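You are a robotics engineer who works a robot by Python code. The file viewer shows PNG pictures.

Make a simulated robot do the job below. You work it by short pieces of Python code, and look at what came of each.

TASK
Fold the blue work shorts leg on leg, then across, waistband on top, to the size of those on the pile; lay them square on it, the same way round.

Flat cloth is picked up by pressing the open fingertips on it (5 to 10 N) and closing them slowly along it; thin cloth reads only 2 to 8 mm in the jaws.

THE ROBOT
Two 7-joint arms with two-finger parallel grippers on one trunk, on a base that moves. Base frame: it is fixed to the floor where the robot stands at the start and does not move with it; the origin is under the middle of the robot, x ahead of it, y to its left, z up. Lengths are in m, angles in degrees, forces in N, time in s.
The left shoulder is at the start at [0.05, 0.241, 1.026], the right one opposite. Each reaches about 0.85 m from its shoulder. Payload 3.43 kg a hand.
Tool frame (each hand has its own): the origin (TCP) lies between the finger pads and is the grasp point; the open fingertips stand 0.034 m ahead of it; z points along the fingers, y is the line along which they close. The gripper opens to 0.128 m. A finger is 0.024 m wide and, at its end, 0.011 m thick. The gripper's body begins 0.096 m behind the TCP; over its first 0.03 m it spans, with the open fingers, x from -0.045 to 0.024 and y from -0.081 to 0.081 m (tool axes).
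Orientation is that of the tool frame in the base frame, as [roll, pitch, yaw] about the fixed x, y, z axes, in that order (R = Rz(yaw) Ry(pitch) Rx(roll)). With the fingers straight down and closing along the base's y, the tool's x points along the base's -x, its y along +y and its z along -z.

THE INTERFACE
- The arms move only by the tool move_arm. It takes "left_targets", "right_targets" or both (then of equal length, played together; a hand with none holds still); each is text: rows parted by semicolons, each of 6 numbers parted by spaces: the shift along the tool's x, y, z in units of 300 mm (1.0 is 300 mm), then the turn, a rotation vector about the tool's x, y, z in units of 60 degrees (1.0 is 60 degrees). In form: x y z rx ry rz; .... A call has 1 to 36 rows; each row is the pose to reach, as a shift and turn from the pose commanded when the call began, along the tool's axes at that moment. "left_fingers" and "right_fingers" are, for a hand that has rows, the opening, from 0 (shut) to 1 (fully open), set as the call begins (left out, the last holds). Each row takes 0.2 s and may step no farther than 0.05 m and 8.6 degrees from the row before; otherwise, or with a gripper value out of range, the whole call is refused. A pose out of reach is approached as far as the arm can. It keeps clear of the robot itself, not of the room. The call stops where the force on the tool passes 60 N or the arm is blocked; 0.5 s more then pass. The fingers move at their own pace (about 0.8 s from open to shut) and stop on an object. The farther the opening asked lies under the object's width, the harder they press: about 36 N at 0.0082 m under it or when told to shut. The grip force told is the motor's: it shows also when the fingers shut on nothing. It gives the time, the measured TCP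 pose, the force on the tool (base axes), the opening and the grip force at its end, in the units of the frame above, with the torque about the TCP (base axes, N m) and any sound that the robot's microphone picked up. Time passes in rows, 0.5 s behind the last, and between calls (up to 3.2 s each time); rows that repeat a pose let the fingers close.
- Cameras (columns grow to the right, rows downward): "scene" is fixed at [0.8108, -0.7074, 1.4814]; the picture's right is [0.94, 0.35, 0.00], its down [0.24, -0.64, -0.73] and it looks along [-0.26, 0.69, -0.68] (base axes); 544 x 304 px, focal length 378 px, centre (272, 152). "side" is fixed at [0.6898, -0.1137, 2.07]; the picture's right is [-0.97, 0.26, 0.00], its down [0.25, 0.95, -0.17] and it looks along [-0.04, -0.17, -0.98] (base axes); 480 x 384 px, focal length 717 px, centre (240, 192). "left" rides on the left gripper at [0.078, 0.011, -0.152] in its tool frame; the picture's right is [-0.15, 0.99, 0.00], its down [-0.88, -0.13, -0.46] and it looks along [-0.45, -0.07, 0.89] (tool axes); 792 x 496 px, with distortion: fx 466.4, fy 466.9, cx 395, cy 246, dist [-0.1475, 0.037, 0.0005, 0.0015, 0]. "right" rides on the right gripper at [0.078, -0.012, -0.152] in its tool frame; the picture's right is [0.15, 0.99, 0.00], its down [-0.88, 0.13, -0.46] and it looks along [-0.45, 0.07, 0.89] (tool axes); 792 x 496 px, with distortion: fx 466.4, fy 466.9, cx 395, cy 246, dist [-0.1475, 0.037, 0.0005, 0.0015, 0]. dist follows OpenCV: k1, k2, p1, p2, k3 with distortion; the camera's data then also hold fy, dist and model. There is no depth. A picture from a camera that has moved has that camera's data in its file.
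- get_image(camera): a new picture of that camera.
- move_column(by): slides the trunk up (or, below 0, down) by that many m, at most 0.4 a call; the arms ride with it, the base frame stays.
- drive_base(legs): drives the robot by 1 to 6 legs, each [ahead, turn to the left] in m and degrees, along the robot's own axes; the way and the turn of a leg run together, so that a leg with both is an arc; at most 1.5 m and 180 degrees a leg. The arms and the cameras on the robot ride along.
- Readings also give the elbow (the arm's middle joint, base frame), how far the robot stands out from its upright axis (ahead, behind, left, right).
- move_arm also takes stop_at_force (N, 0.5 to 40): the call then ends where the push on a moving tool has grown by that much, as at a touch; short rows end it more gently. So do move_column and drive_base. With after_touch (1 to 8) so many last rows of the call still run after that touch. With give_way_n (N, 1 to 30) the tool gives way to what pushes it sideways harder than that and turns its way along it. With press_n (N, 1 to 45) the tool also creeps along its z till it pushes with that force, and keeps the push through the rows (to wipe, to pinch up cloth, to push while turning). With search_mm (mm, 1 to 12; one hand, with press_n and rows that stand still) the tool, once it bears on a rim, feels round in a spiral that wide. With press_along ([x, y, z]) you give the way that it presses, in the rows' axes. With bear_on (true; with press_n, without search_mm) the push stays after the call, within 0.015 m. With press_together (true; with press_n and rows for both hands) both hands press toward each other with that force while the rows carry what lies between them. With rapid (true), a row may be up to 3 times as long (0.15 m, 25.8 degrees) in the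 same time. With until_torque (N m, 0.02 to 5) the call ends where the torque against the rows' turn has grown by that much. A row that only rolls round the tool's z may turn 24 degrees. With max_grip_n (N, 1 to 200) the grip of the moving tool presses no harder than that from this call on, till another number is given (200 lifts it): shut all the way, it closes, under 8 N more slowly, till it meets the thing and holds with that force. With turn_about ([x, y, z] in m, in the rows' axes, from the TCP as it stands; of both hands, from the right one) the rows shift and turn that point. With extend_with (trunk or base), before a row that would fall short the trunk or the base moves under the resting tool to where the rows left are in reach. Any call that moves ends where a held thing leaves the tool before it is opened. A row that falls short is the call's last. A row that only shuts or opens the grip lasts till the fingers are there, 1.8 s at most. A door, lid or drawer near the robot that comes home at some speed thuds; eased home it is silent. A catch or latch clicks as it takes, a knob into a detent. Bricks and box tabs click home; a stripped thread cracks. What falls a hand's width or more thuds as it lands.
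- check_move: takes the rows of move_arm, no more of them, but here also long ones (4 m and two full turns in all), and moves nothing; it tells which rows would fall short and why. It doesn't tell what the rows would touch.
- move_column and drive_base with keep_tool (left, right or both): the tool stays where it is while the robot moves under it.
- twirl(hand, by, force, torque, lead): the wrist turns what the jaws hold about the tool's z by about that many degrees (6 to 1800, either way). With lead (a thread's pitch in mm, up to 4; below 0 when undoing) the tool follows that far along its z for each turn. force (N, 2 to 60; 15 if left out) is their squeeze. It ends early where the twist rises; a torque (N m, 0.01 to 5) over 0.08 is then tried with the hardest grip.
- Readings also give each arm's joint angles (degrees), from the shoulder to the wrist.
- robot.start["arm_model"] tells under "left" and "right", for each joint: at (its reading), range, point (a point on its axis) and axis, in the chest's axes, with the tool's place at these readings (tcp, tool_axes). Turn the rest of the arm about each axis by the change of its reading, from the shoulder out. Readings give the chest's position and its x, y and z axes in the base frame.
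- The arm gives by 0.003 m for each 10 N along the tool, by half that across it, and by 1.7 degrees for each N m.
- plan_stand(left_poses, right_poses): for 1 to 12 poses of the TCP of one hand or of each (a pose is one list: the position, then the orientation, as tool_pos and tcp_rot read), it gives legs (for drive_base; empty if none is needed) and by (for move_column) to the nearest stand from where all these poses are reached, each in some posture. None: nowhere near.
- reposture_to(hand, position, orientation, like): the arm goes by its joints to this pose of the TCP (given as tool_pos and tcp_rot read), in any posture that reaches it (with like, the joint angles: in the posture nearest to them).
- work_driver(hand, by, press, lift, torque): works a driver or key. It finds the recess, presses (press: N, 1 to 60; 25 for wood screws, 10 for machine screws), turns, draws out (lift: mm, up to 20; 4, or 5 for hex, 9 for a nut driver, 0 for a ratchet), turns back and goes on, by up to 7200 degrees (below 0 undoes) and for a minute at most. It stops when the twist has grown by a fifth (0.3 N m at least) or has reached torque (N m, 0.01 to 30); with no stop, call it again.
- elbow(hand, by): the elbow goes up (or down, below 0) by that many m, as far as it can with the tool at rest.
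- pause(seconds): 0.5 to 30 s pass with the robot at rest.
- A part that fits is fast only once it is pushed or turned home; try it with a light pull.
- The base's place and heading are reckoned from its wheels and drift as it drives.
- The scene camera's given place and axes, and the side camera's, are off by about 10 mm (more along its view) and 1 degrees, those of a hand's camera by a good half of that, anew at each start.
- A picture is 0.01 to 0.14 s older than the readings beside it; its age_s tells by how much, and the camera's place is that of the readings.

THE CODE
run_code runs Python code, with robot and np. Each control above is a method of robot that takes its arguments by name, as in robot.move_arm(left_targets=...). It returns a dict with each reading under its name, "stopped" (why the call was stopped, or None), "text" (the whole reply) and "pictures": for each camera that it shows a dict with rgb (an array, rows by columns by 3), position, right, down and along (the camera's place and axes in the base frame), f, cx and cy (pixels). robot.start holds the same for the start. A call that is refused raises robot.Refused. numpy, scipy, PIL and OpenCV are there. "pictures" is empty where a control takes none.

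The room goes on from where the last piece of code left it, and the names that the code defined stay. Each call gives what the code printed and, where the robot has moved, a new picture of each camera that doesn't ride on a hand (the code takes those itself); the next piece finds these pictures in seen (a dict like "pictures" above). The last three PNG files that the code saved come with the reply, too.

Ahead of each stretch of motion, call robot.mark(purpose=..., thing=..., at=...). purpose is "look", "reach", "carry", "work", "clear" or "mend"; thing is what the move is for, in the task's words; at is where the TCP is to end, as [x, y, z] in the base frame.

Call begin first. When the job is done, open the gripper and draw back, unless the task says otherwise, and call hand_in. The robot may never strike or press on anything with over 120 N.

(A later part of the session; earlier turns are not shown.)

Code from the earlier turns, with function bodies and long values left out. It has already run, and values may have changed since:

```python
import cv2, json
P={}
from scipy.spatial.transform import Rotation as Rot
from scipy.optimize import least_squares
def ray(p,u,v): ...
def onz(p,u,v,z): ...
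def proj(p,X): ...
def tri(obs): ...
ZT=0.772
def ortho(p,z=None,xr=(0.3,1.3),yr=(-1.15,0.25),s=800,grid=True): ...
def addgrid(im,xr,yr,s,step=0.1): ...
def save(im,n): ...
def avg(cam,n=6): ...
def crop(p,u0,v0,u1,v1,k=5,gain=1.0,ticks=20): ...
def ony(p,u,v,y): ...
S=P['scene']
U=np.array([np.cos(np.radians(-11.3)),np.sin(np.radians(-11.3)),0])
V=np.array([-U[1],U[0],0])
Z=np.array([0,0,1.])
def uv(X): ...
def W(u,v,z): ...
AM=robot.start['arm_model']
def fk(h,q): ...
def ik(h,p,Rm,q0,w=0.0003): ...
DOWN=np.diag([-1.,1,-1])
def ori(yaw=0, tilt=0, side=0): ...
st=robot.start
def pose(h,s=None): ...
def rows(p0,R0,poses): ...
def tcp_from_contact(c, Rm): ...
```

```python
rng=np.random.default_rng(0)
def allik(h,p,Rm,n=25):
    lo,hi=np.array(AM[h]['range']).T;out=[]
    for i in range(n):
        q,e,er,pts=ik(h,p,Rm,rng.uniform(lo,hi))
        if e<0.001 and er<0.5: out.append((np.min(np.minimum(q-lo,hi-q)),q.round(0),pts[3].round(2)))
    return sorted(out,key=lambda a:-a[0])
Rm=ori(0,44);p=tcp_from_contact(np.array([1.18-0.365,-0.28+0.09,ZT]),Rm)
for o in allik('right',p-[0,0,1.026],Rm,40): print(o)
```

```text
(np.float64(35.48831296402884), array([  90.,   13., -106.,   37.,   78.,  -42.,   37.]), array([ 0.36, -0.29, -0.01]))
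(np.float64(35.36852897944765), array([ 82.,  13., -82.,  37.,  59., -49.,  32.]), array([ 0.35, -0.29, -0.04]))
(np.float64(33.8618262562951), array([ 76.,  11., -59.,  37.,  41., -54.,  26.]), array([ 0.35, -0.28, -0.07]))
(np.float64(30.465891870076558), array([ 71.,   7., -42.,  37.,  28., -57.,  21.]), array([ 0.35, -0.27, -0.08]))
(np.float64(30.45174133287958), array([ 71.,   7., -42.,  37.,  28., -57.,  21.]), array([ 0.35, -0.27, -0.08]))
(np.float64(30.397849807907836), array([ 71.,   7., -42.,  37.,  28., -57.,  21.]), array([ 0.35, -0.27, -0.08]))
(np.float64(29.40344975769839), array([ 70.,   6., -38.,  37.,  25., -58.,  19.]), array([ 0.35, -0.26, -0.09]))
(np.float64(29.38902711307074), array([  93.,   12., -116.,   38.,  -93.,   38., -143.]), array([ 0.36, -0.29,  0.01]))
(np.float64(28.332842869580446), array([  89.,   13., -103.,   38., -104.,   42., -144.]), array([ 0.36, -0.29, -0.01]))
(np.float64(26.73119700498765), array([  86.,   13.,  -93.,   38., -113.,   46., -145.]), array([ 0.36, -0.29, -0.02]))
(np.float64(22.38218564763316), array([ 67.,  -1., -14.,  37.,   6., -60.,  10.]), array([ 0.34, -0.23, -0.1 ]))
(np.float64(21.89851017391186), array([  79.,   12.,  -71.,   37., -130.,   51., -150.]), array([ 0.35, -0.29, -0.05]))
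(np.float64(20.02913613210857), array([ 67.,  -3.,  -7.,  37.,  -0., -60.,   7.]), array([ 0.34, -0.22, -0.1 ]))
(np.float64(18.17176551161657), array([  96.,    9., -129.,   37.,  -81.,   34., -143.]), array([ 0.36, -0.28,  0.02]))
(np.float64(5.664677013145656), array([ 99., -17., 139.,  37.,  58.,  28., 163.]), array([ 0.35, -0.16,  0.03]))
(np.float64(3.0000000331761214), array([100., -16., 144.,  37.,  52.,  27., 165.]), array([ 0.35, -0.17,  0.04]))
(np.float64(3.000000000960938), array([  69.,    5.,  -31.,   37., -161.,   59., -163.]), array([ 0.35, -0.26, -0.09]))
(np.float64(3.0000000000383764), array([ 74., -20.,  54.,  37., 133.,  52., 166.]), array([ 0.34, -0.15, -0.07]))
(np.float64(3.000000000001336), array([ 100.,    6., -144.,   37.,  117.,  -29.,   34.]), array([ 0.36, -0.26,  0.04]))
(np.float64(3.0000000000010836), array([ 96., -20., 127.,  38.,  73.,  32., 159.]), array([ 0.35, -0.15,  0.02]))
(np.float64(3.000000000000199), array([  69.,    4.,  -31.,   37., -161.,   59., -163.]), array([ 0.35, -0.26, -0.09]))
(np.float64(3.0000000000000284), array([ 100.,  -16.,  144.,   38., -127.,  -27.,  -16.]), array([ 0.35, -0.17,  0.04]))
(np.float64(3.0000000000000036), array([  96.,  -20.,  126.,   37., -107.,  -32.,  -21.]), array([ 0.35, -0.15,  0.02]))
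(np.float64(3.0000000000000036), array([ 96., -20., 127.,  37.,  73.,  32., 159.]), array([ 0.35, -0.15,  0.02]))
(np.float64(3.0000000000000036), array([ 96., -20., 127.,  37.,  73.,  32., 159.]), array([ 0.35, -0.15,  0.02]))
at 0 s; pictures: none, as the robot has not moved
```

```python
def arc(s,L,T):
    x,y,h=s;h=np.radians(h);t=np.radians(T)
    c=L*np.sinc(t/2/np.pi)
    return np.array([x+c*np.cos(h+t/2),y+c*np.sin(h+t/2),np.degrees(h+t)])
def scurve(s,goal):
    def f(a):
        e=arc(arc(s,a[0],a[1]),a[0],a[2])-goal
        return e*[100,100,1]
    d=(goal[:2]-s[:2])@np.array([np.cos(np.radians(s[2])),np.sin(np.radians(s[2]))])
    a=least_squares(f,[d/2,0,0]).x
    return [[round(a[0],4),round(a[1],2)],[round(a[0],4),round(a[2],2)]]
g=W(0.362,-0.085,0)
legs=scurve(np.array(st['robot x, y, heading']),np.array([g[0],g[1],-11.3]));print(legs)
robot.mark(purpose='reach',thing='blue work shorts',at=list(W(0.362+0.404,-0.085-0.315,1.08)))
def show(s):
    for k in ['stopped','time_s','robot x, y, heading','chest position','stands out']: print(k,s.get(k),end=' | ')
    print()
    for h in ('left','right'):
        print(h,'uvz',uv(np.array(s[h+'_tool_pos'])),'rot',s[h+'_tcp_rot'],'F',s[h+'_ft_force'],'gap',s[h+'_finger_gap'],'grip',s[h+'_gripper_force'],'q',s[h+'_joint angles'],'elb',uv(np.array(s[h+'_elbow'])))
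    ex=[l for l in s['text'].split('\n') if not any(l.startswith(k) for k in ('left_','right_','time_s','trunk','robot x','stands','chest'))]
    if ex: print(ex)
st=robot.drive_base(legs=legs);show(st)
P1={c:avg(c,3) for c in ['left','right','side','scene']}
save(P1['right']['rgb'],'a.png');save(P1['left']['rgb'],'b.png');save(ortho(P1['right'],0.79),'c.png')
```

```text
[[np.float64(0.1897), np.float64(-42.19)], [np.float64(0.1897), np.float64(31.09)]]
stopped None | time_s 4.0 | robot x, y, heading [0.3529, -0.1437, -9.0] | chest position [0.3504, -0.1424, 1.0261] | stands out [0.49, 0.28, 0.34, 0.52] | 
left uvz [ 0.8071 -0.0057  1.0961] rot [180.0, 0.0, 171.2] F [-0.2, -0.7, 0.0] gap 0.128 grip 0.2 q [142.4, 8.3, -114.8, 66.9, 142.4, -99.7, 51.4] elb [0.6052 0.2067 1.266 ]
right uvz [ 0.7885 -0.3686  1.0822] rot [179.8, -0.1, 171.0] F [0.8, -0.4, -0.7] gap 0.128 grip 0.1 q [-19.1, 137.1, 41.5, 88.4, -45.2, 101.5, -151.3] elb [ 0.5316 -0.5067  1.244 ]
at 4 s; pictures: scene, side, a.png, b.png, c.png
```

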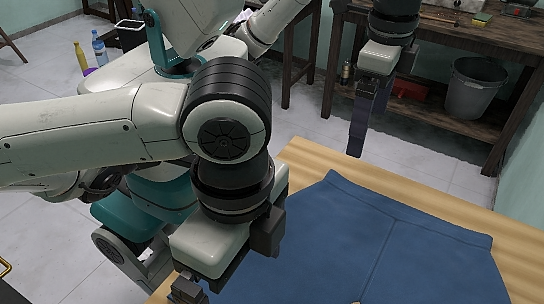

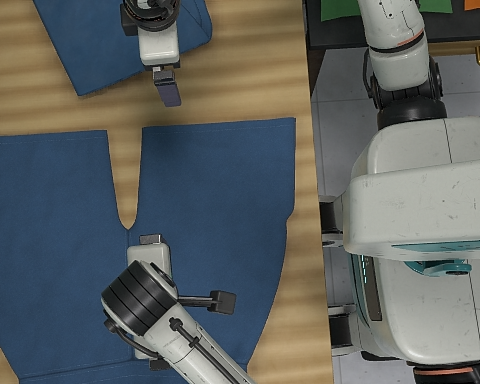

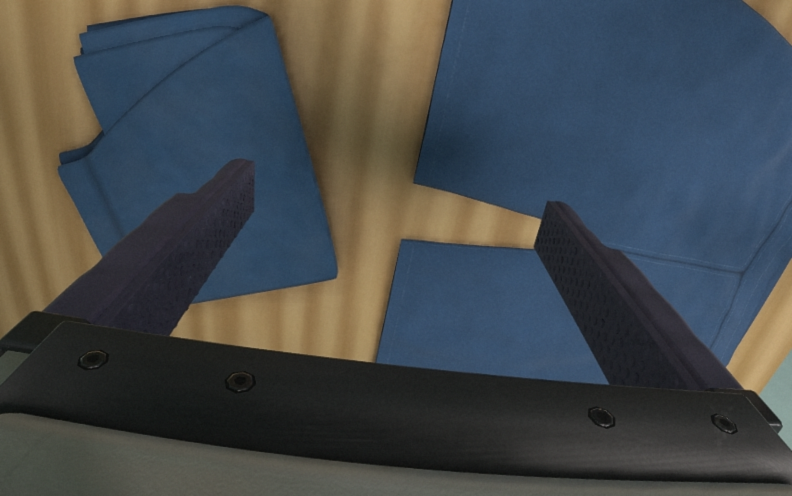

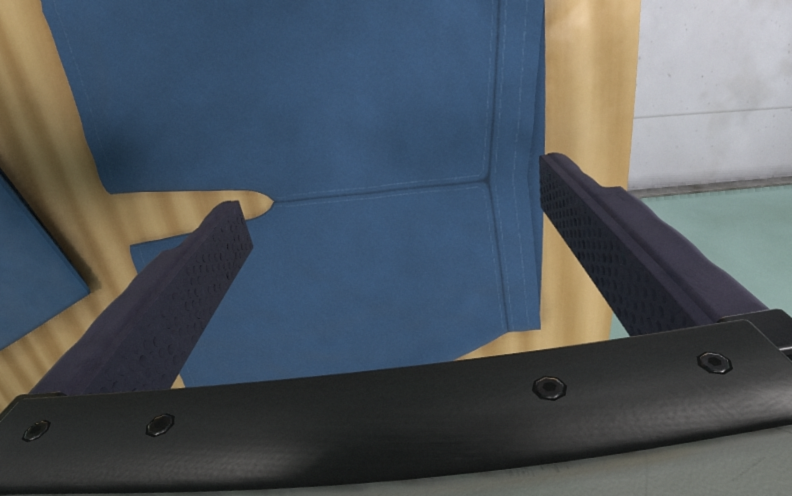

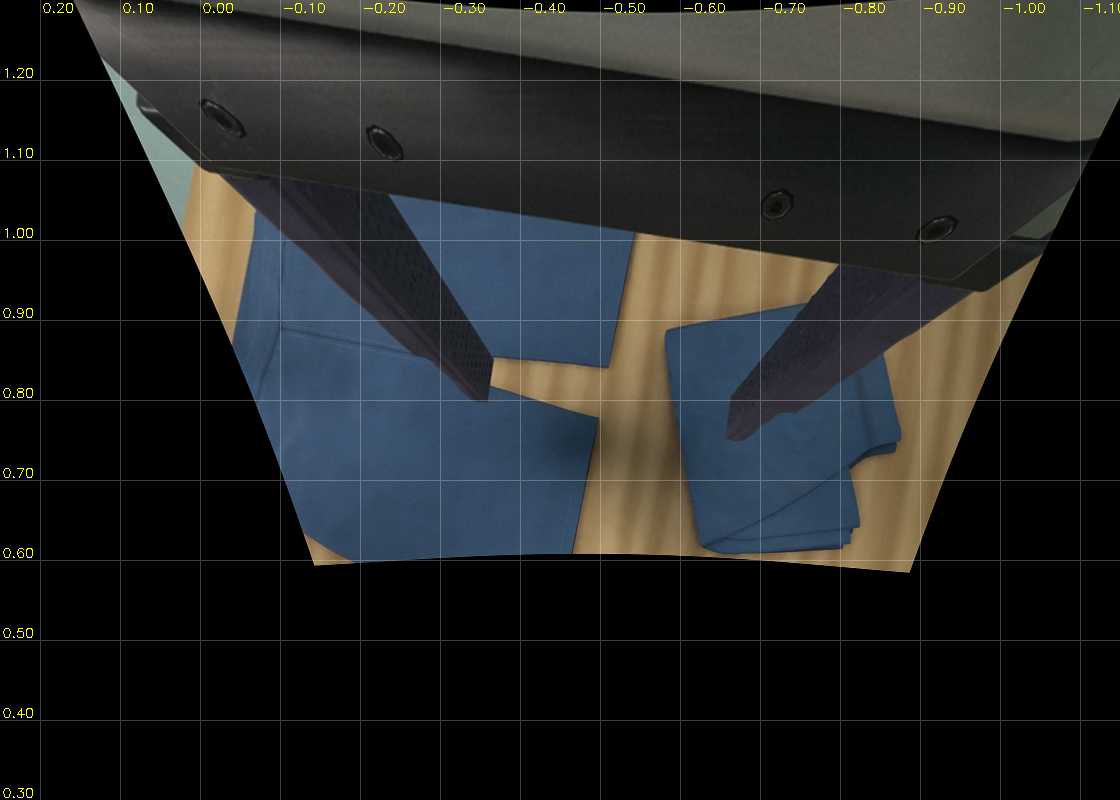

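```python
for c in ('left','right'): P1[c]=avg(c,8)
save(crop(P1['right'],40,0,460,330,3,1.6),'a.png')
save(crop(P1['right'],45,10,185,210,6,1.8,10),'b.png')
save(crop(P1['left'],400,0,660,380,3,1.6),'c.png')
```

```text
at 4 s; pictures: a.png, b.png, c.png
```

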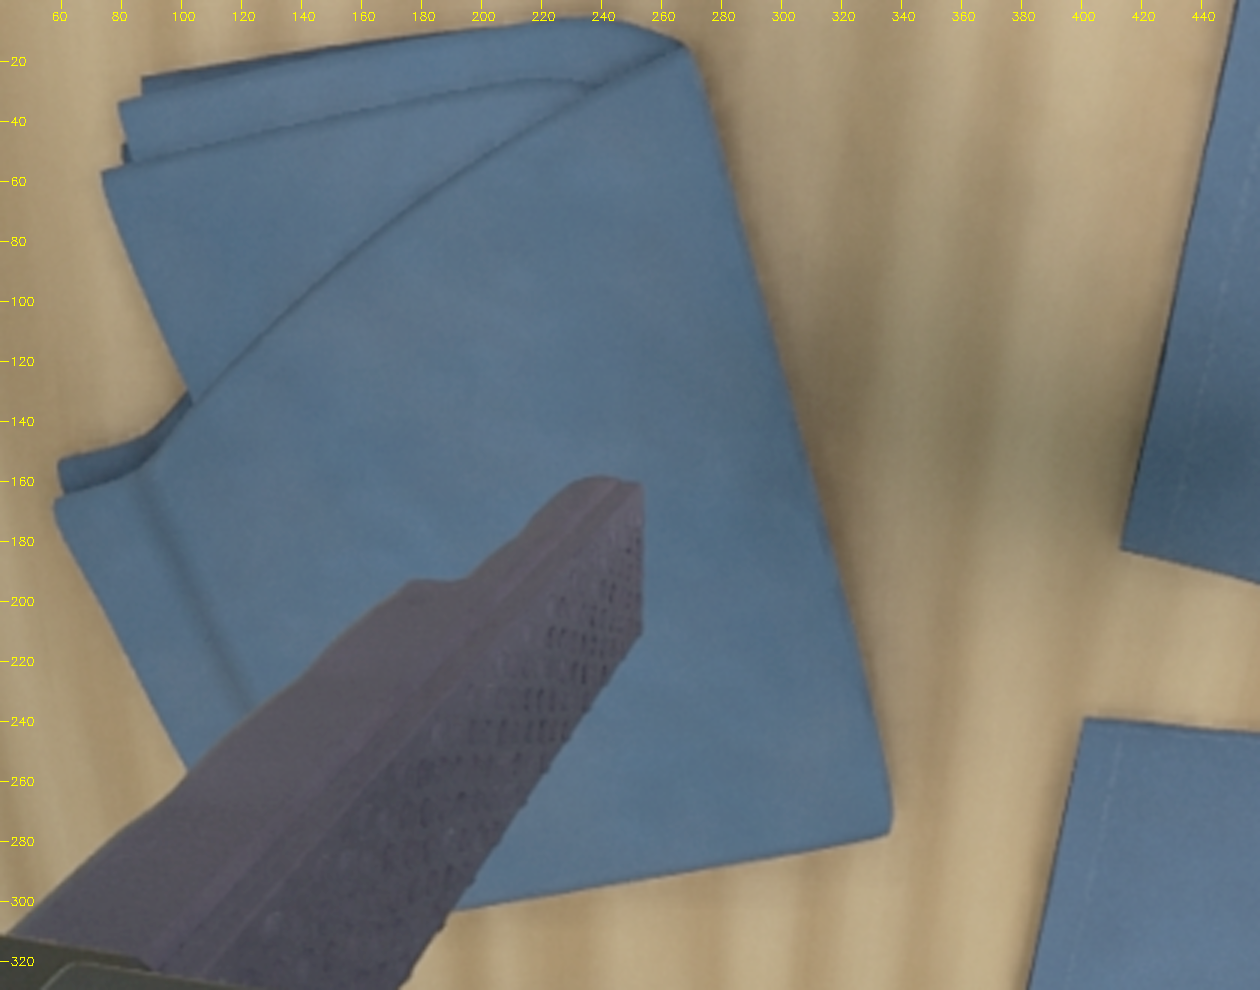

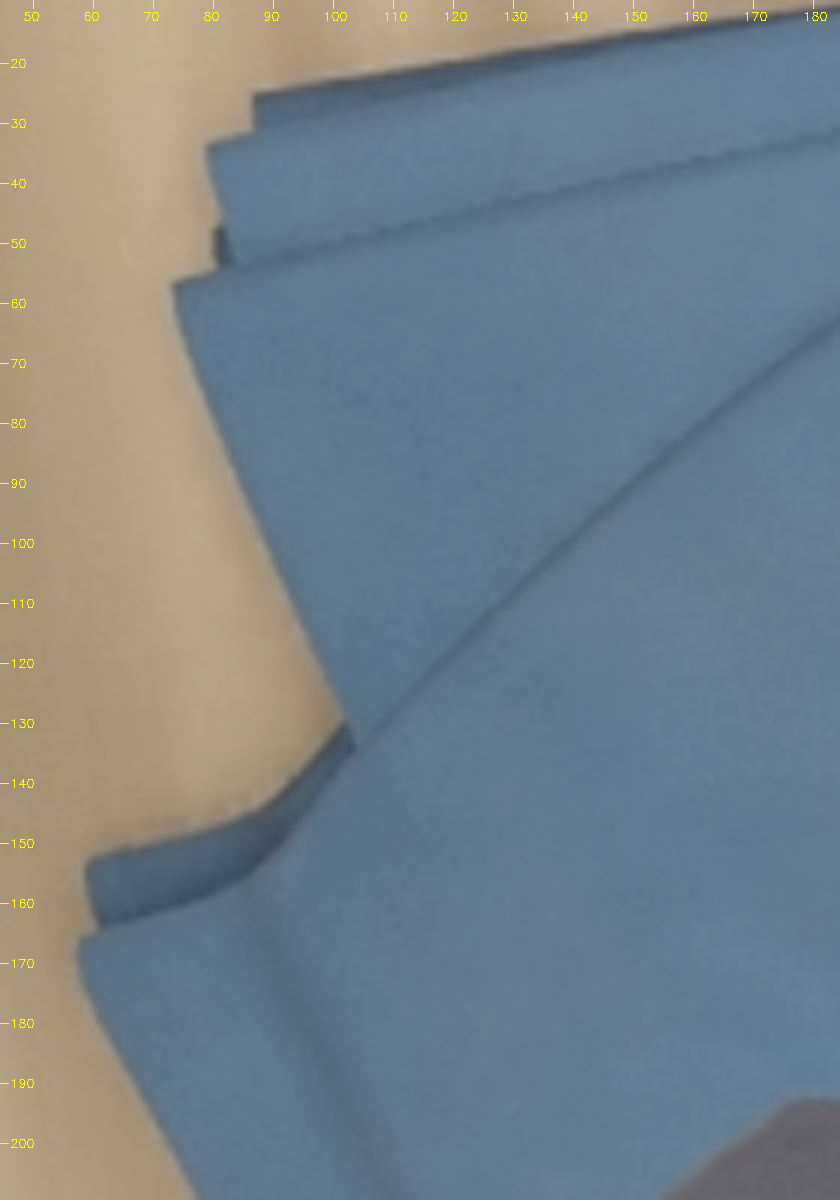

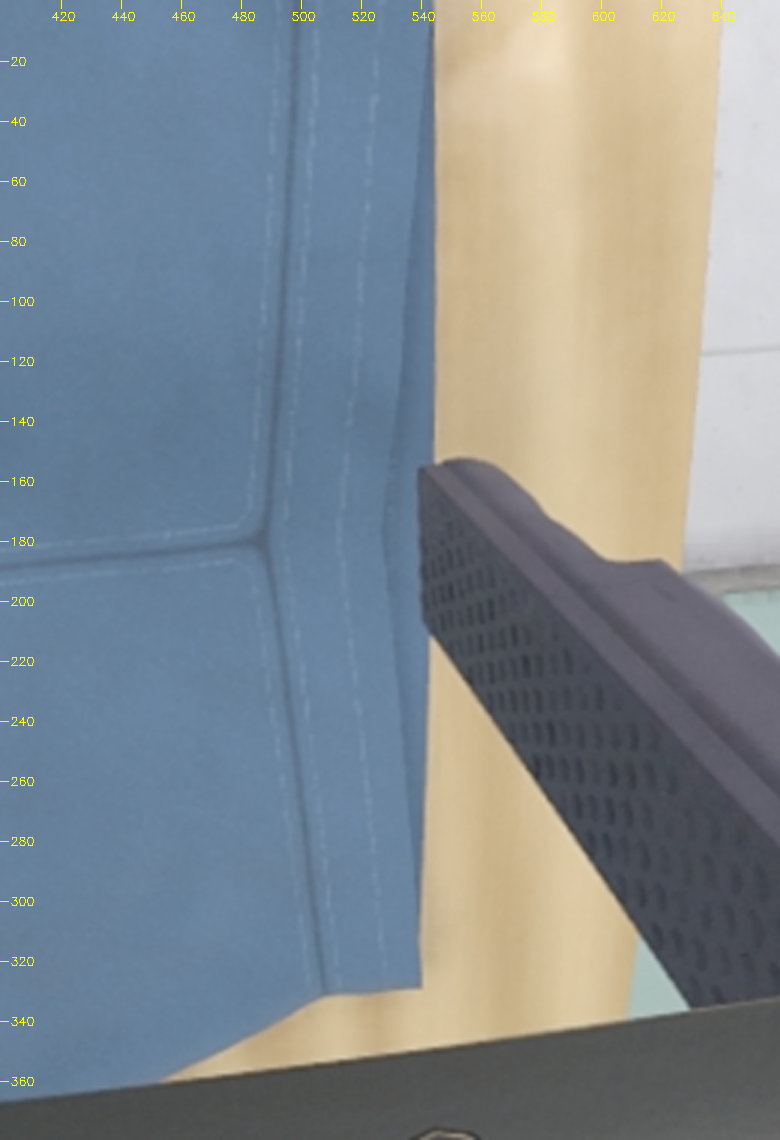

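```python
OBS=[('side',P['side'],0,dict(hNO=(295.3,117.3),hNI=(142.3,126.8),hFI=(106.5,129.7),cr=(128,229.3),wC=(132.3,359),wN0=(246.7,363),wF0=(19,378),p1=(78.5,95))),
('scene',P['scene'],0,dict(wN=(331,168.7),wF=(492.5,235.5),wF0=(490.5,250.5),wN0=(323.7,180),wC=(395,219.7),cr=(356,301),hNO=(166.7,296.7),tc=(295.3,135))),
('left',P['left'],0,dict(hNO=(8,231),wN=(392,333),tc=(483,220))),
('right',P['right'],0,dict(hNO=(259.5,182),tc=(716,302))),
('right',P1['right'],1,dict(hNI=(413.2,182.3),hFI=(401,238.5),wC=(744,273),p1=(336,277))),
('left',P1['left'],1,dict(hNI=(105,192),hFI=(131,246),cr=(273,202),wC=(487,180),wF0=(508,331),wF=(540,328.5),p1=(90,292)))]
names=sorted({k for o in OBS for k in o[3]})
def corr(p,d,drift=None):
    A=np.array([p['right'],p['down'],p['along']]).T
    pos=np.array(p['position'])+A@d[:3];A=A@Rot.from_rotvec(d[3:6]).as_matrix()
    if drift is not None:
        Rz=Rot.from_euler('z',drift[2]).as_matrix();c=np.array([0.35,-0.14,0])
        pos=Rz@(pos-c)+c+[drift[0],drift[1],0];A=Rz@A
    q=dict(p);q.update(position=pos,right=A[:,0],down=A[:,1],along=A[:,2]);return q
cams=['side','scene','left','right']
def unpack(x):
    return {c:x[6*i:6*i+6] for i,c in enumerate(cams)},x[24:27],x[27],x[28],dict(zip(names,x[29:].reshape(-1,2)))
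def res(x):
    D,dr,zt,zp,XY=unpack(x);r=[]
    for c,p,k,o in OBS:
        q=corr(p,D[c],dr if k else None)
        for n,px in o.items():
            z=zp if n=='p1' else zt+(0 if n=='tc' else 0.003)
            r+=list((proj(q,np.r_[XY[n],z])[0]-px)/(2 if n=='p1' else 0.7))
    for c in cams:
        s=1 if c in('side','scene') else 0.55
        r+=list(D[c]/(s*np.array([.006,.006,.012,.01,.01,.01])))
    r+=list(dr/[.004,.004,.006])
    return np.array(r)
x0=np.r_[np.zeros(27),0.772,0.79,np.concatenate([[onz(p,*o[n],ZT)[:2] for c,p,k,o in OBS if n in o][0] for n in names])]
s=least_squares(res,x0);D,dr,zt,zp,XY=unpack(s.x)
cov=np.linalg.inv(s.jac.T@s.jac)
print('cost',s.cost,'zt',zt,cov[27,27]**.5,'zp',zp,'drift',dr);print(D)
for n in names: print(n,uv(np.r_[XY[n],zt]))
q=corr(P1['right'],D['right'],dr)
for n,px in dict(foldFar=(336,277),foldNear=(268,15),hemTopLeg=(73.5,56.5),hemBotLeg=(79,33.5),hemLow=(87,25),wbNear=(58,166),wbEdge=(102,257),farEdge=(190,303),hemEdge=(104,133),foldMid=(308,150)).items(): print(n,uv(onz(q,*px,zp)))
```

```text
cost 51.704456636127574 zt 0.782078237157893 0.005180779679022937 zp 0.8037360269333479 drift [-0.0025 -0.0015  0.0028]
{'side': array([ 0.0006, -0.0002,  0.0026,  0.0009, -0.0034, -0.0011]), 'scene': array([ 0.0084, -0.0032, -0.0013,  0.0086, -0.0058,  0.0001]), 'left': array([-0.0008, -0.0013,  0.0014,  0.0013, -0.006 ,  0.0014]), 'right': array([-0.0009, -0.0006, -0.0026, -0.003 , -0.0045, -0.0006])}
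cr [ 0.8934 -0.1508  0.7821]
hFI [ 0.9273 -0.3365  0.7821]
hNI [ 0.8602 -0.3394  0.7821]
hNO [ 0.5784 -0.338   0.7821]
p1 [ 0.9749 -0.4001  0.7821]
tc [0.5427 0.229  0.7821]
wC [0.8927 0.0787 0.7821]
wF [1.0913 0.1418 0.7821]
wF0 [1.0918 0.1007 0.7821]
wN [0.6977 0.1388 0.7821]
wN0 [0.6963 0.0989 0.7821]
foldFar [ 0.976  -0.4003  0.8037]
foldNear [ 0.7271 -0.4948  0.8037]
hemTopLeg [ 0.7876 -0.6786  0.8037]
hemBotLeg [ 0.766  -0.6716  0.8037]
hemLow [ 0.7575 -0.6632  0.8037]
wbNear [ 0.901  -0.7064  0.8037]
wbEdge [ 1.0026 -0.6662  0.8037]
farEdge [ 1.0438 -0.563   0.8037]
hemEdge [ 0.8578 -0.6509  0.8037]
foldMid [ 0.8416 -0.4454  0.8037]
at 4 s; pictures: none, as the robot has not moved
```

```python
ZT=0.780
def chest(s=None):
    s=st if s is None else s
    return np.array(s['chest position']),np.array(s['chest axes']).T
def ikw(h,p,Rm,q0,ch=None):
    c,A=chest() if ch is None else ch
    q,e,er,pts=ik(h,A.T@(p-c),A.T@Rm,np.array(q0,float));return q,e,er,pts@A.T+c
def fkw(h,q):
    c,A=chest();p,Rm,pts=fk(h,q);return A@p+c,A@Rm,pts@A.T+c
YAW=-11.3
print(fkw('right',st['right_joint angles'])[0],st['right_tool_pos'])
RR=ori(YAW,43);gR=tcp_from_contact(W(1.187,-0.297,ZT),RR)
RL=ori(YAW,22);gL=tcp_from_contact(W(1.073,0.101,ZT),RL)
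print(ikw('right',gR,RR,[90,13,-106,37,78,-42,37])[:3]);print(ikw('left',gL,RL,st['left_joint angles'])[:3])
q0=np.array(st['right_joint angles'])
for hov in (W(1.0,-0.30,1.0),W(1.05,-0.30,0.98)):
  for seed in ([90,13,-106,37,78,-42,37],[89,13,-103,38,-104,42,-144],[71,7,-42,37,28,-57,21]):
    q1,e,er,_=ikw('right',hov,RR,seed);print(q1.round(0),e)
    for t in np.linspace(0,1,7):
        p,Rm,pts=fkw('right',q0+(q1-q0)*t);print('   ',uv(p).round(2),uv(pts[3]).round(2),uv(Rm[:,2]).round(2))
```

```text
[ 0.701  -0.5161  1.0821] [0.701, -0.516, 1.0822]
(array([  91.7056,   21.7847, -105.7534,   43.3901,   79.1043,  -42.5293,
         34.5824]), np.float64(4.777547278133369e-06), np.float64(0.0010110792236038661))
(array([ 105.873 ,    7.7628, -131.0328,   46.4896,  118.1096,  -55.8781,
         29.8473]), np.float64(1.507784742229369e-05), np.float64(0.0018324317963592323))
[ 118.   48. -102.   97.   76.  -71.   55.] 2.299907880918652e-05
    [ 0.79 -0.37  1.08] [ 0.53 -0.51  1.24] [-0.  0. -1.]
    [ 0.83 -0.39  1.14] [ 0.45 -0.57  1.2 ] [ 0.43  0.59 -0.68]
    [ 0.88 -0.46  1.23] [ 0.42 -0.61  1.12] [0.74 0.67 0.  ]
    [ 0.94 -0.54  1.23] [ 0.45 -0.62  1.04] [0.87 0.32 0.38]
    [ 1.03 -0.51  1.15] [ 0.53 -0.61  1.01] [0.98 0.12 0.19]
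    [ 1.07 -0.38  1.07] [ 0.6  -0.57  1.05] [ 0.94  0.17 -0.28]
    [ 1.  -0.3  1. ] [ 0.64 -0.52  1.13] [ 0.68  0.   -0.73]
[ 116.   48.  -98.   97. -106.   72. -126.] 2.2704813530400226e-05
    [ 0.79 -0.37  1.08] [ 0.53 -0.51  1.24] [-0.  0. -1.]
    [ 0.78 -0.51  1.07] [ 0.45 -0.57  1.2 ] [ 0.2   0.05 -0.98]
    [ 0.78 -0.58  1.01] [ 0.42 -0.61  1.12] [ 0.32  0.14 -0.94]
    [ 0.82 -0.57  0.93] [ 0.45 -0.62  1.04] [ 0.37  0.23 -0.9 ]
    [ 0.9  -0.48  0.91] [ 0.52 -0.61  1.01] [ 0.41  0.25 -0.88]
    [ 0.96 -0.38  0.93] [ 0.6  -0.57  1.04] [ 0.5   0.17 -0.85]
    [ 1.  -0.3  1. ] [ 0.64 -0.52  1.12] [ 0.68  0.   -0.73]
[  71.   32.  -32.   97.   40. -105.   34.] 2.3151605834556698e-05
    [ 0.79 -0.37  1.08] [ 0.53 -0.51  1.24] [-0.  0. -1.]
    [ 0.86 -0.37  1.16] [ 0.47 -0.57  1.19] [ 0.51  0.6  -0.62]
    [ 0.9  -0.46  1.27] [ 0.45 -0.61  1.1 ] [0.8  0.58 0.14]
    [ 0.94 -0.6   1.28] [ 0.48 -0.62  1.01] [0.86 0.05 0.51]
    [ 1.   -0.64  1.17] [ 0.54 -0.59  0.94] [ 0.91 -0.35  0.23]
    [ 1.05 -0.5   1.05] [ 0.62 -0.53  0.93] [ 0.92 -0.23 -0.31]
    [ 1.  -0.3  1. ] [ 0.7  -0.45  0.95] [ 0.68 -0.   -0.73]
[ 115.   42. -104.   86.   76.  -65.   50.] 2.0910601500136372e-05
    [ 0.79 -0.37  1.08] [ 0.53 -0.51  1.24] [-0.  0. -1.]
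    [ 0.83 -0.4   1.14] [ 0.45 -0.57  1.19] [ 0.43  0.6  -0.68]
    [ 0.89 -0.48  1.21] [ 0.43 -0.61  1.11] [0.76 0.66 0.01]
    [ 0.96 -0.57  1.2 ] [ 0.47 -0.62  1.03] [0.89 0.3  0.36]
    [ 1.06 -0.53  1.11] [ 0.54 -0.6   1.  ] [0.98 0.1  0.15]
    [ 1.11 -0.39  1.03] [ 0.62 -0.55  1.04] [ 0.94  0.16 -0.31]
    [ 1.05 -0.3   0.98] [ 0.66 -0.49  1.12] [ 0.68  0.   -0.73]
[ 113.   43. -101.   86. -106.   66. -130.] 2.0631068100885292e-05
    [ 0.79 -0.37  1.08] [ 0.53 -0.51  1.24] [-0.  0. -1.]
    [ 0.78 -0.52  1.07] [ 0.45 -0.57  1.19] [ 0.22  0.08 -0.97]
    [ 0.79 -0.6   1.  ] [ 0.43 -0.61  1.11] [ 0.34  0.17 -0.92]
    [ 0.84 -0.58  0.91] [ 0.46 -0.62  1.03] [ 0.39  0.26 -0.88]
    [ 0.93 -0.49  0.88] [ 0.54 -0.6   1.  ] [ 0.41  0.29 -0.87]
    [ 1.   -0.38  0.9 ] [ 0.62 -0.56  1.03] [ 0.49  0.19 -0.85]
    [ 1.05 -0.3   0.98] [ 0.66 -0.5   1.12] [ 0.68  0.   -0.73]
[ 72.  28. -34.  86.  37. -97.  29.] 2.058619272140311e-05
    [ 0.79 -0.37  1.08] [ 0.53 -0.51  1.24] [-0.  0. -1.]
    [ 0.86 -0.38  1.16] [ 0.47 -0.57  1.18] [ 0.52  0.59 -0.62]
    [ 0.91 -0.49  1.27] [ 0.45 -0.61  1.09] [0.82 0.55 0.13]
    [ 0.95 -0.64  1.26] [ 0.48 -0.62  1.  ] [0.87 0.02 0.5 ]
    [ 1.02 -0.67  1.14] [ 0.55 -0.58  0.94] [ 0.9  -0.37  0.21]
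    [ 1.09 -0.52  1.02] [ 0.63 -0.52  0.92] [ 0.91 -0.26 -0.32]
    [ 1.05 -0.3   0.98] [ 0.71 -0.44  0.96] [ 0.68 -0.   -0.73]
at 4 s; pictures: none, as the robot has not moved
```

```python
def eul(Rm): return [float(a) for a in Rot.from_matrix(Rm).as_euler('xyz',degrees=True)]
def L(x): return [round(float(a),4) for a in x]
robot.mark(purpose='reach',thing='blue work shorts, far leg',at=L(gR))
st=robot.reposture_to(hand='right',position=L(W(1.0,-0.30,1.0)),orientation=eul(RR),like=[118,48,-102,97,76,-71,55]);show(st)
P2={c:avg(c,3) for c in ['right']}
save(P2['right']['rgb'],'a.png')
```

```text
stopped None | time_s 9.0 | robot x, y, heading [0.3533, -0.1438, -9.0] | chest position [0.3507, -0.1425, 1.0257] | stands out [0.65, 0.28, 0.34, 0.53] | 
left uvz [ 0.8073 -0.0055  1.0963] rot [179.9, 0.0, 171.2] F [0.2, 0.1, -0.1] gap 0.128 grip 0.0 q [142.3, 8.3, -114.5, 66.8, 142.1, -99.9, 51.5] elb [0.606  0.2078 1.265 ]
right uvz [ 1.0007 -0.2996  1.0003] rot [-179.9, 42.9, 168.8] F [0.4, 0.3, 0.9] gap 0.128 grip 0.0 q [115.3, 48.3, -97.4, 97.2, 74.1, -72.7, 54.1] elb [ 0.6422 -0.5192  1.118 ]
at 9 s; pictures: scene, side, a.png
```

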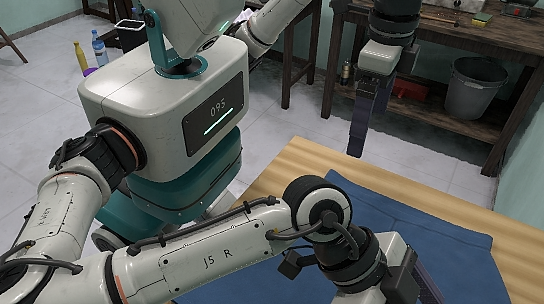

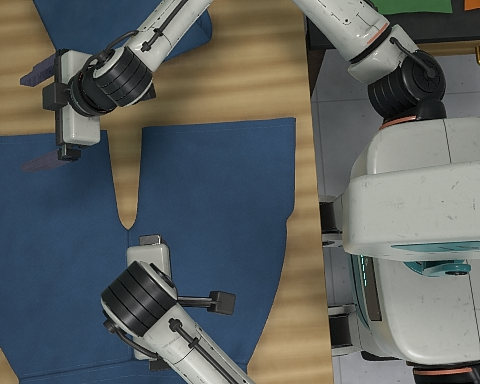

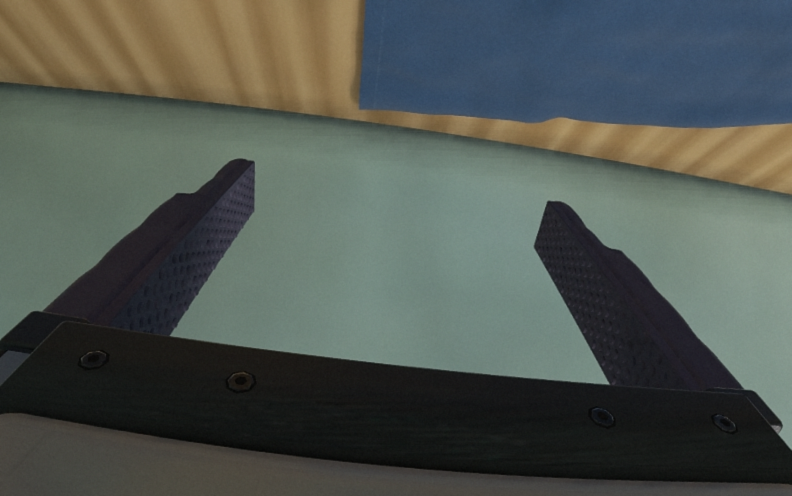

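```python
def cam(c,n=3):
    return corr(avg(c,n),D[c])
q=corr(P2['right'],D['right'])
for n,px in dict(hFO=(360,108),wall1=(200,101),wall2=(600,160),notch=(560,117),hem=(365,5)).items(): print(n,uv(onz(q,*px,ZT+0.002)))
from scipy.spatial.transform import Slerp
from scipy.interpolate import CubicSpline,PchipInterpolator
def dense(p0,R0,wps,m=300):
    Ps=np.array([p0]+[w[0] for w in wps]);Rs=Rot.from_matrix(np.array([R0]+[w[1] for w in wps]))
    d=np.maximum(np.linalg.norm(np.diff(Ps,axis=0),axis=1),1e-4)
    d=np.maximum(d,(Rs[:-1].inv()*Rs[1:]).magnitude()*0.3)
    t=np.r_[0,np.cumsum(d)];t/=t[-1]
    f=PchipInterpolator(t,Ps,axis=0);sl=Slerp(t,Rs)
    return lambda s:(f(np.clip(s,0,1)),sl(np.clip(s,0,1)).as_matrix())
def ease(n,a=0.6):
    s=np.arange(1,n+1)/n
    return (1-a)*s+a*(3*s*s-2*s**3)
CMD={h:pose(h) for h in('left','right')}
def mk(paths,n,a=0.6):
    return {h:[dense(*CMD[h],w)(s) for s in ease(n,a)] for h,w in paths.items()}
def args(seq):
    out={}
    for h,ps in seq.items():
        pp=[CMD[h]]+ps
        ds=max(np.linalg.norm(a[0]-b[0]) for a,b in zip(pp,pp[1:]));dr=max(np.degrees(Rot.from_matrix(a[1].T@b[1]).magnitude()) for a,b in zip(pp,pp[1:]))
        assert ds<0.0495 and dr<8.5,(h,ds,dr)
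        out[h+'_targets']=rows(*CMD[h],ps)
    return out
def check(seq): print(robot.check_move(**args(seq))['text'][:900])
def go(seq,quiet=False,**kw):
    global st
    st=robot.move_arm(**args(seq),**kw)
    for h in seq:
        if st['stopped'] or 'press_n' in kw or 'stop_at_force' in kw: CMD[h]=pose(h)
        else: CMD[h]=seq[h][-1]
    if not quiet: show(st)
    return st
seq=mk({'right':[(gR+W(-0.04,0,0.08),RR),(gR+0.03*Z,RR)],'left':[(gL+W(-0.05,-0.01,0.11),RL),(gL+0.03*Z,RL)]},13)
check(seq)
```

```text
hFO [ 1.2194 -0.3355  0.782 ]
wall1 [ 1.2421 -0.5025  0.782 ]
wall2 [ 1.2423 -0.0737  0.782 ]
notch [ 1.1835 -0.1463  0.782 ]
hem [ 1.0909 -0.3369  0.782 ]
every row is in reach
at 9 s; pictures: scene, side
```

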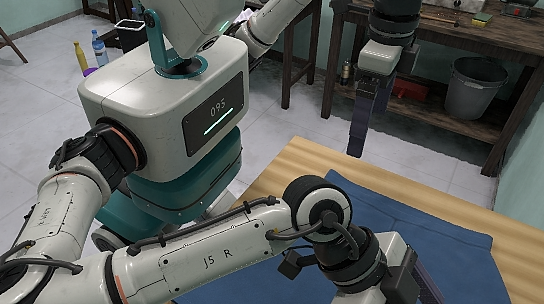

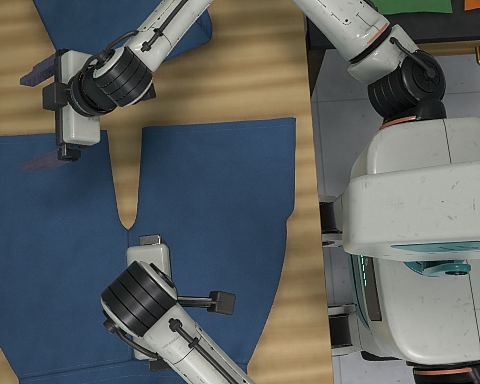

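```python
robot.mark(purpose='reach',thing='blue work shorts, far leg',at=L(gR))
go(seq,left_fingers=0.047/0.128,right_fingers=0.047/0.128)
P3={c:cam(c) for c in ['right','left']}
save(P3['right']['rgb'],'a.png');save(P3['left']['rgb'],'b.png')
```

```text
stopped None | time_s 12.0 | robot x, y, heading [0.3533, -0.1438, -9.0] | chest position [0.3506, -0.1426, 1.026] | stands out [0.82, 0.28, 0.35, 0.41] | 
left uvz [1.0713 0.1004 0.8455] rot [-180.0, 22.1, 168.7] F [-0.4, 0.8, -1.0] gap 0.0468 grip 0.0 q [106.3, 9.3, -123.6, 46.0, 112.2, -61.2, 30.3] elb [0.7088 0.2191 1.102 ]
right uvz [ 1.1723 -0.2969  0.8434] rot [179.5, 43.2, 168.3] F [-0.3, 1.1, -1.7] gap 0.0472 grip 0.1 q [91.7, 23.2, -97.4, 44.9, 74.3, -47.8, 33.1] elb [ 0.7287 -0.401   1.032 ]
["left joints allow a turn about the tool's z of: [200.0, -150.0]", "right joints allow a turn about the tool's z of: [140.0, -200.0]"]
at 12 s; pictures: scene, side, a.png, b.png
```

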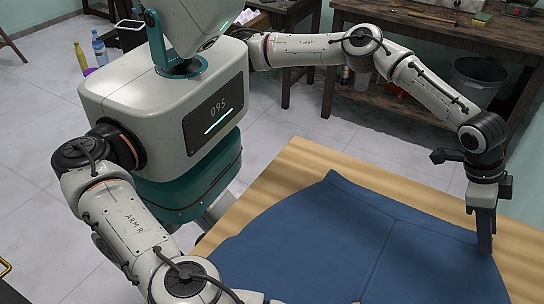

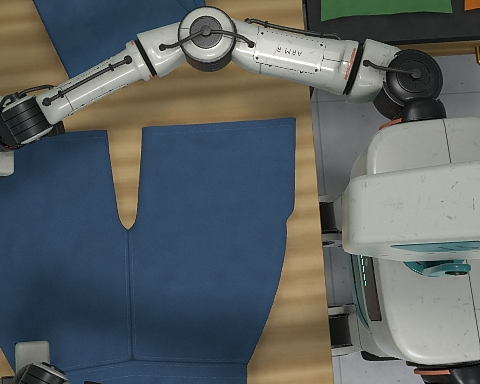

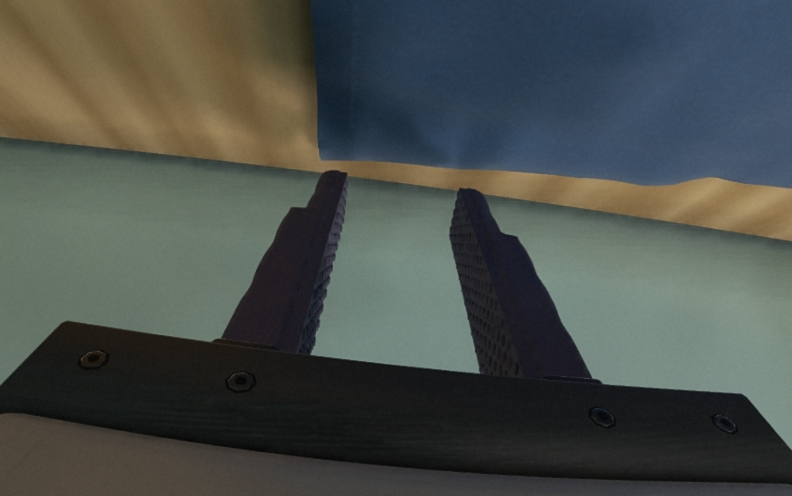

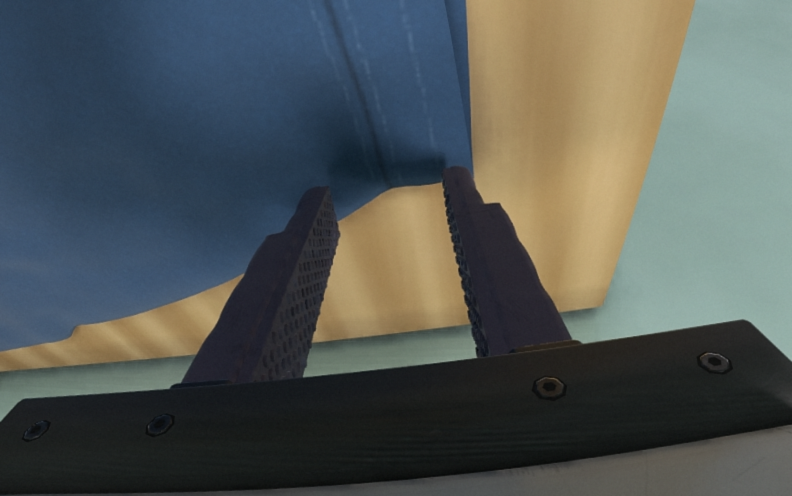

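```python
X,e=tri([(corr(P2['right'],D['right']),360,108),(P3['right'],320,160)]);print('hFO',uv(X),e)
X,e=tri([(corr(P1['left'],D['left']),508,331),(P3['left'],391,188)]);print('wF0',uv(X),e)
for z in (0.775,0.782):
    print(z,uv(onz(P3['right'],320,160,z)),uv(onz(P3['right'],470,168,z)),uv(onz(P3['left'],391,188,z)),uv(onz(P3['left'],470,120,z)),uv(onz(P3['left'],455,120,z)),uv(onz(P3['left'],340,220,z)))
def tips(p,Rm,gap):
    out=[]
    for s in(-1,1):
        out.append(np.array([p+Rm@np.array([x,s*y,0.034]) for x,y in((.012,gap/2),(.012,gap/2+.011),(-.012,gap/2+.011),(-.012,gap/2))]))
    return out
def draw(pic,polys,col=(255,255,0),gain=1.5):
    im=np.ascontiguousarray((255*(pic['rgb']/255.)**(1/gain)).astype(np.uint8))
    for pl in polys: cv2.polylines(im,[proj(pic,pl).round().astype(np.int32)],True,col,1)
    return im
save(draw(P3['right'],tips(gR,RR,0.047)+tips(*pose('right'),0.047)),'a.png');save(draw(P3['left'],tips(gL,RL,0.047)+tips(*pose('left'),0.047)),'b.png')
```

```text
hFO [ 1.199  -0.3349  0.7964] [array([-0.5, -0.4]), array([1.1, 0.8])]
wF0 [1.0825 0.0979 0.799 ] [array([-0.2, -0.5]), array([0.6, 1.5])]
0.775 [ 1.237  -0.3405  0.775 ] [ 1.2236 -0.2595  0.775 ] [1.103  0.0957 0.775 ] [1.0682 0.1376 0.775 ] [1.0671 0.1307 0.775 ] [1.1209 0.0646 0.775 ]
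0.782 [ 1.2244 -0.3388  0.782 ] [ 1.2117 -0.2623  0.782 ] [1.0968 0.0963 0.782 ] [1.0633 0.1366 0.782 ] [1.0622 0.1299 0.782 ] [1.114  0.0664 0.782 ]
at 12 s; pictures: a.png, b.png
```

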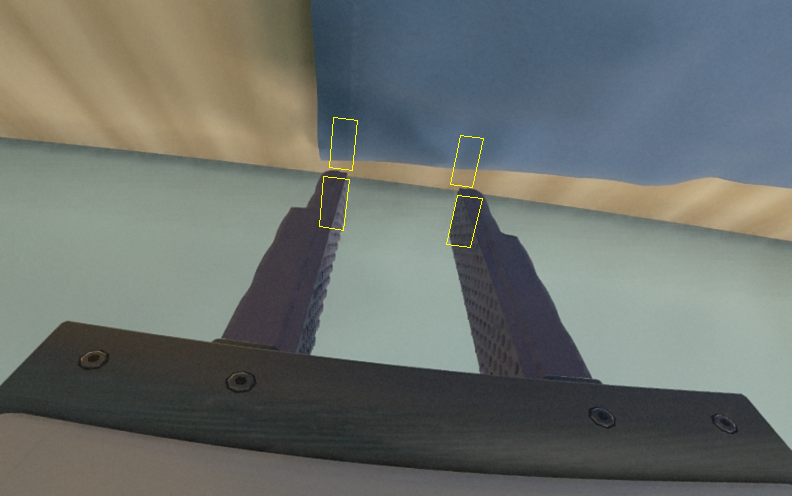

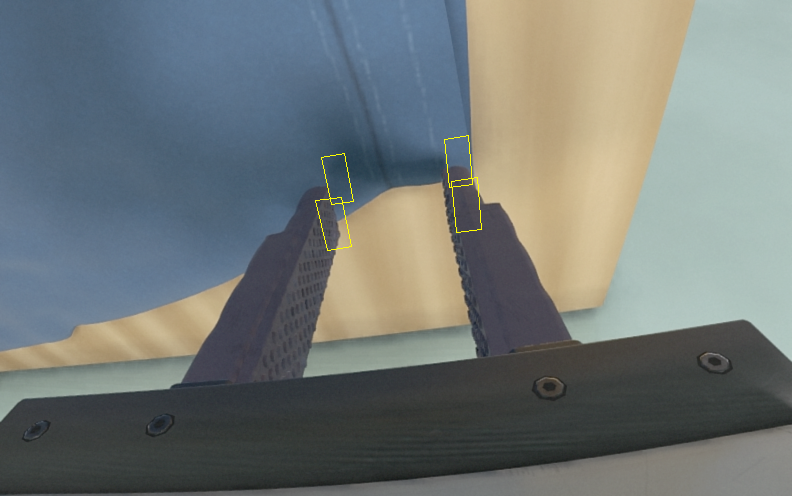

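```python
gR=tcp_from_contact(W(1.182,-0.296,0.803),RR);gL=tcp_from_contact(W(1.066,0.094,0.803),RL)
robot.mark(purpose='reach',thing='blue work shorts, far leg',at=L(gR-0.015*Z))
seq={'right':[(gR,RR)]*9,'left':[(gL,RL)]*9}
go(seq,press_n=7,press_along=[0.537,0,0.843])
def contact(h):
    p,Rm=pose(h);return uv(p-tcp_from_contact(np.zeros(3),Rm))
print(contact('left'),contact('right'))
P4={c:cam(c) for c in ['right','left']}
save(draw(P4['right'],[]),'a.png');save(draw(P4['left'],[]),'b.png')
```

```text
stopped None | time_s 14.3 | robot x, y, heading [0.3533, -0.1439, -9.0] | chest position [0.3495, -0.1424, 1.0261] | stands out [0.82, 0.28, 0.36, 0.4] | 
left uvz [1.0602 0.0935 0.8186] rot [179.9, 22.5, 168.7] F [0.4, 0.2, 6.2] gap 0.0466 grip 0.1 q [105.5, 10.7, -124.7, 52.3, 109.0, -57.2, 35.7] elb [0.7084 0.2262 1.097 ]
right uvz [ 1.1715 -0.2958  0.8148] rot [179.9, 43.4, 168.6] F [-2.0, -0.6, 5.7] gap 0.0472 grip 0.0 q [88.8, 22.8, -97.6, 44.5, 71.9, -45.1, 34.7] elb [ 0.7293 -0.3988  1.017 ]
["left joints allow a turn about the tool's z of: [210.0, -140.0]", "right joints allow a turn about the tool's z of: [140.0, -200.0]"]
[1.0622 0.0935 0.7826] [ 1.1861 -0.2958  0.7819]
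at 14 s; pictures: scene, side, a.png, b.png
```

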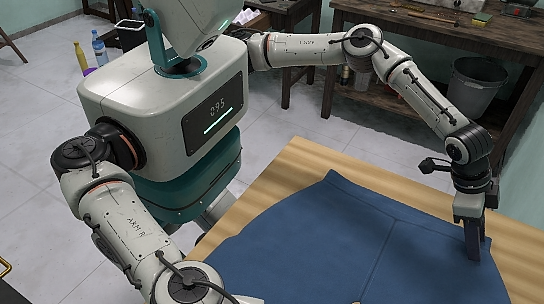

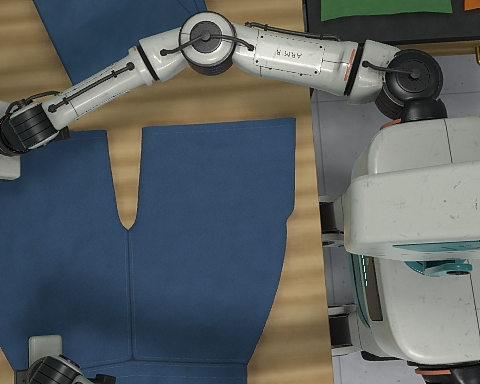

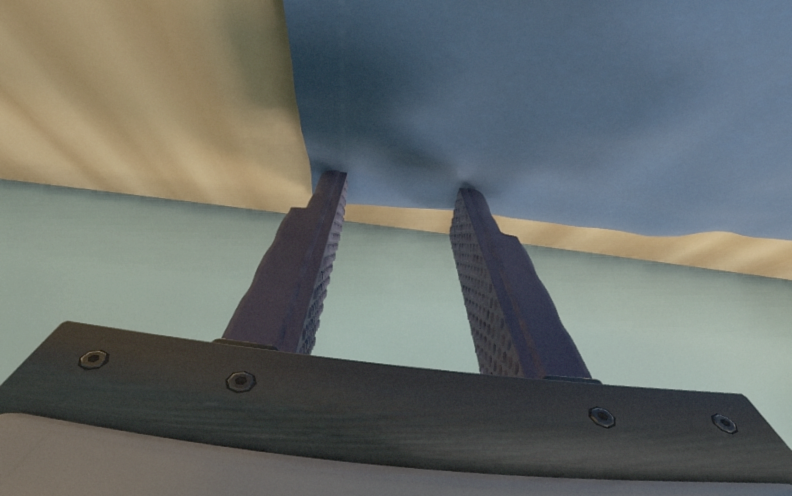

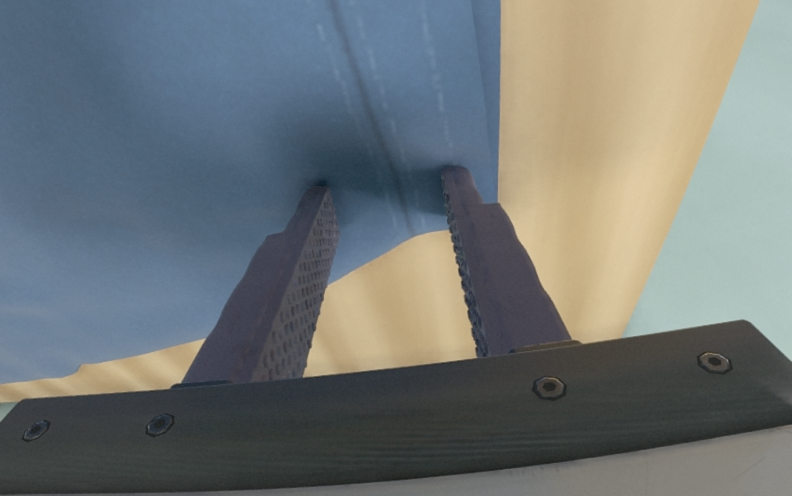

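```python
ZT=0.780
robot.mark(purpose='work',thing='blue work shorts, far leg',at=L(pose('right')[0]+0.02*V))
def pinch(shift,gaps,along,n=7,g0=0.047):
    g=g0
    for g1 in gaps:
        d=(g-max(g1,0.005))/2;g=g1
        seq={h:[(CMD[h][0]+sv*d*k,CMD[h][1]) for k in ((0.6,1.0) if g1>0 else (0.6,1,1,1))] for h,sv in shift.items()}
        go(seq,quiet=True,press_n=n,press_along=along,**{h+'_fingers':g1/0.128 for h in shift})
        print(g1,st['stopped'],[(h,contact(h),st[h+'_finger_gap'],st[h+'_gripper_force'],st[h+'_ft_force']) for h in shift])
pinch({'left':-V,'right':V},(0.033,0.019,0),[0.537,0,0.843])
show(st)
P4={c:cam(c) for c in ['right','left']}
save(draw(P4['right'],[]),'a.png');save(draw(P4['left'],[]),'b.png')
```

```text
0.033 None [('left', array([1.0615, 0.0879, 0.7825]), 0.0324, 1.2, [2.1, 4.5, 5.8]), ('right', array([ 1.1873, -0.2892,  0.7818]), 0.0324, 0.5, [-1.2, -0.9, 5.9])]
0.019 None [('left', array([1.0616, 0.0823, 0.7825]), 0.0184, 1.7, [1.3, 5.0, 5.1]), ('right', array([ 1.1876, -0.2827,  0.7818]), 0.019, 0.7, [-0.9, -2.0, 6.4])]
0 None [('left', array([1.062 , 0.0739, 0.7826]), 0.0028, 11.4, [2.0, 4.4, 7.1]), ('right', array([ 1.1879, -0.2757,  0.7817]), 0.0038, 35.6, [-2.6, -1.3, 7.3])]
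stopped None | time_s 17.9 | robot x, y, heading [0.3533, -0.1438, -9.0] | chest position [0.3491, -0.1421, 1.026] | stands out [0.82, 0.28, 0.34, 0.39] | 
left uvz [1.0598 0.0737 0.8186] rot [179.6, 22.9, 168.6] F [2.0, 4.4, 7.1] gap 0.0028 grip 11.4 q [105.1, 8.3, -124.2, 51.3, 108.1, -57.7, 37.5] elb [0.711  0.2134 1.096 ]
right uvz [ 1.1731 -0.2758  0.8146] rot [179.7, 43.7, 168.3] F [-2.6, -1.3, 7.3] gap 0.0038 grip 35.6 q [88.5, 20.2, -97.4, 43.2, 70.5, -45.6, 36.8] elb [ 0.7336 -0.3847  1.016 ]
["left joints allow a turn about the tool's z of: [210.0, -140.0]", "right joints allow a turn about the tool's z of: [140.0, -210.0]"]
at 18 s; pictures: scene, side, a.png, b.png
```

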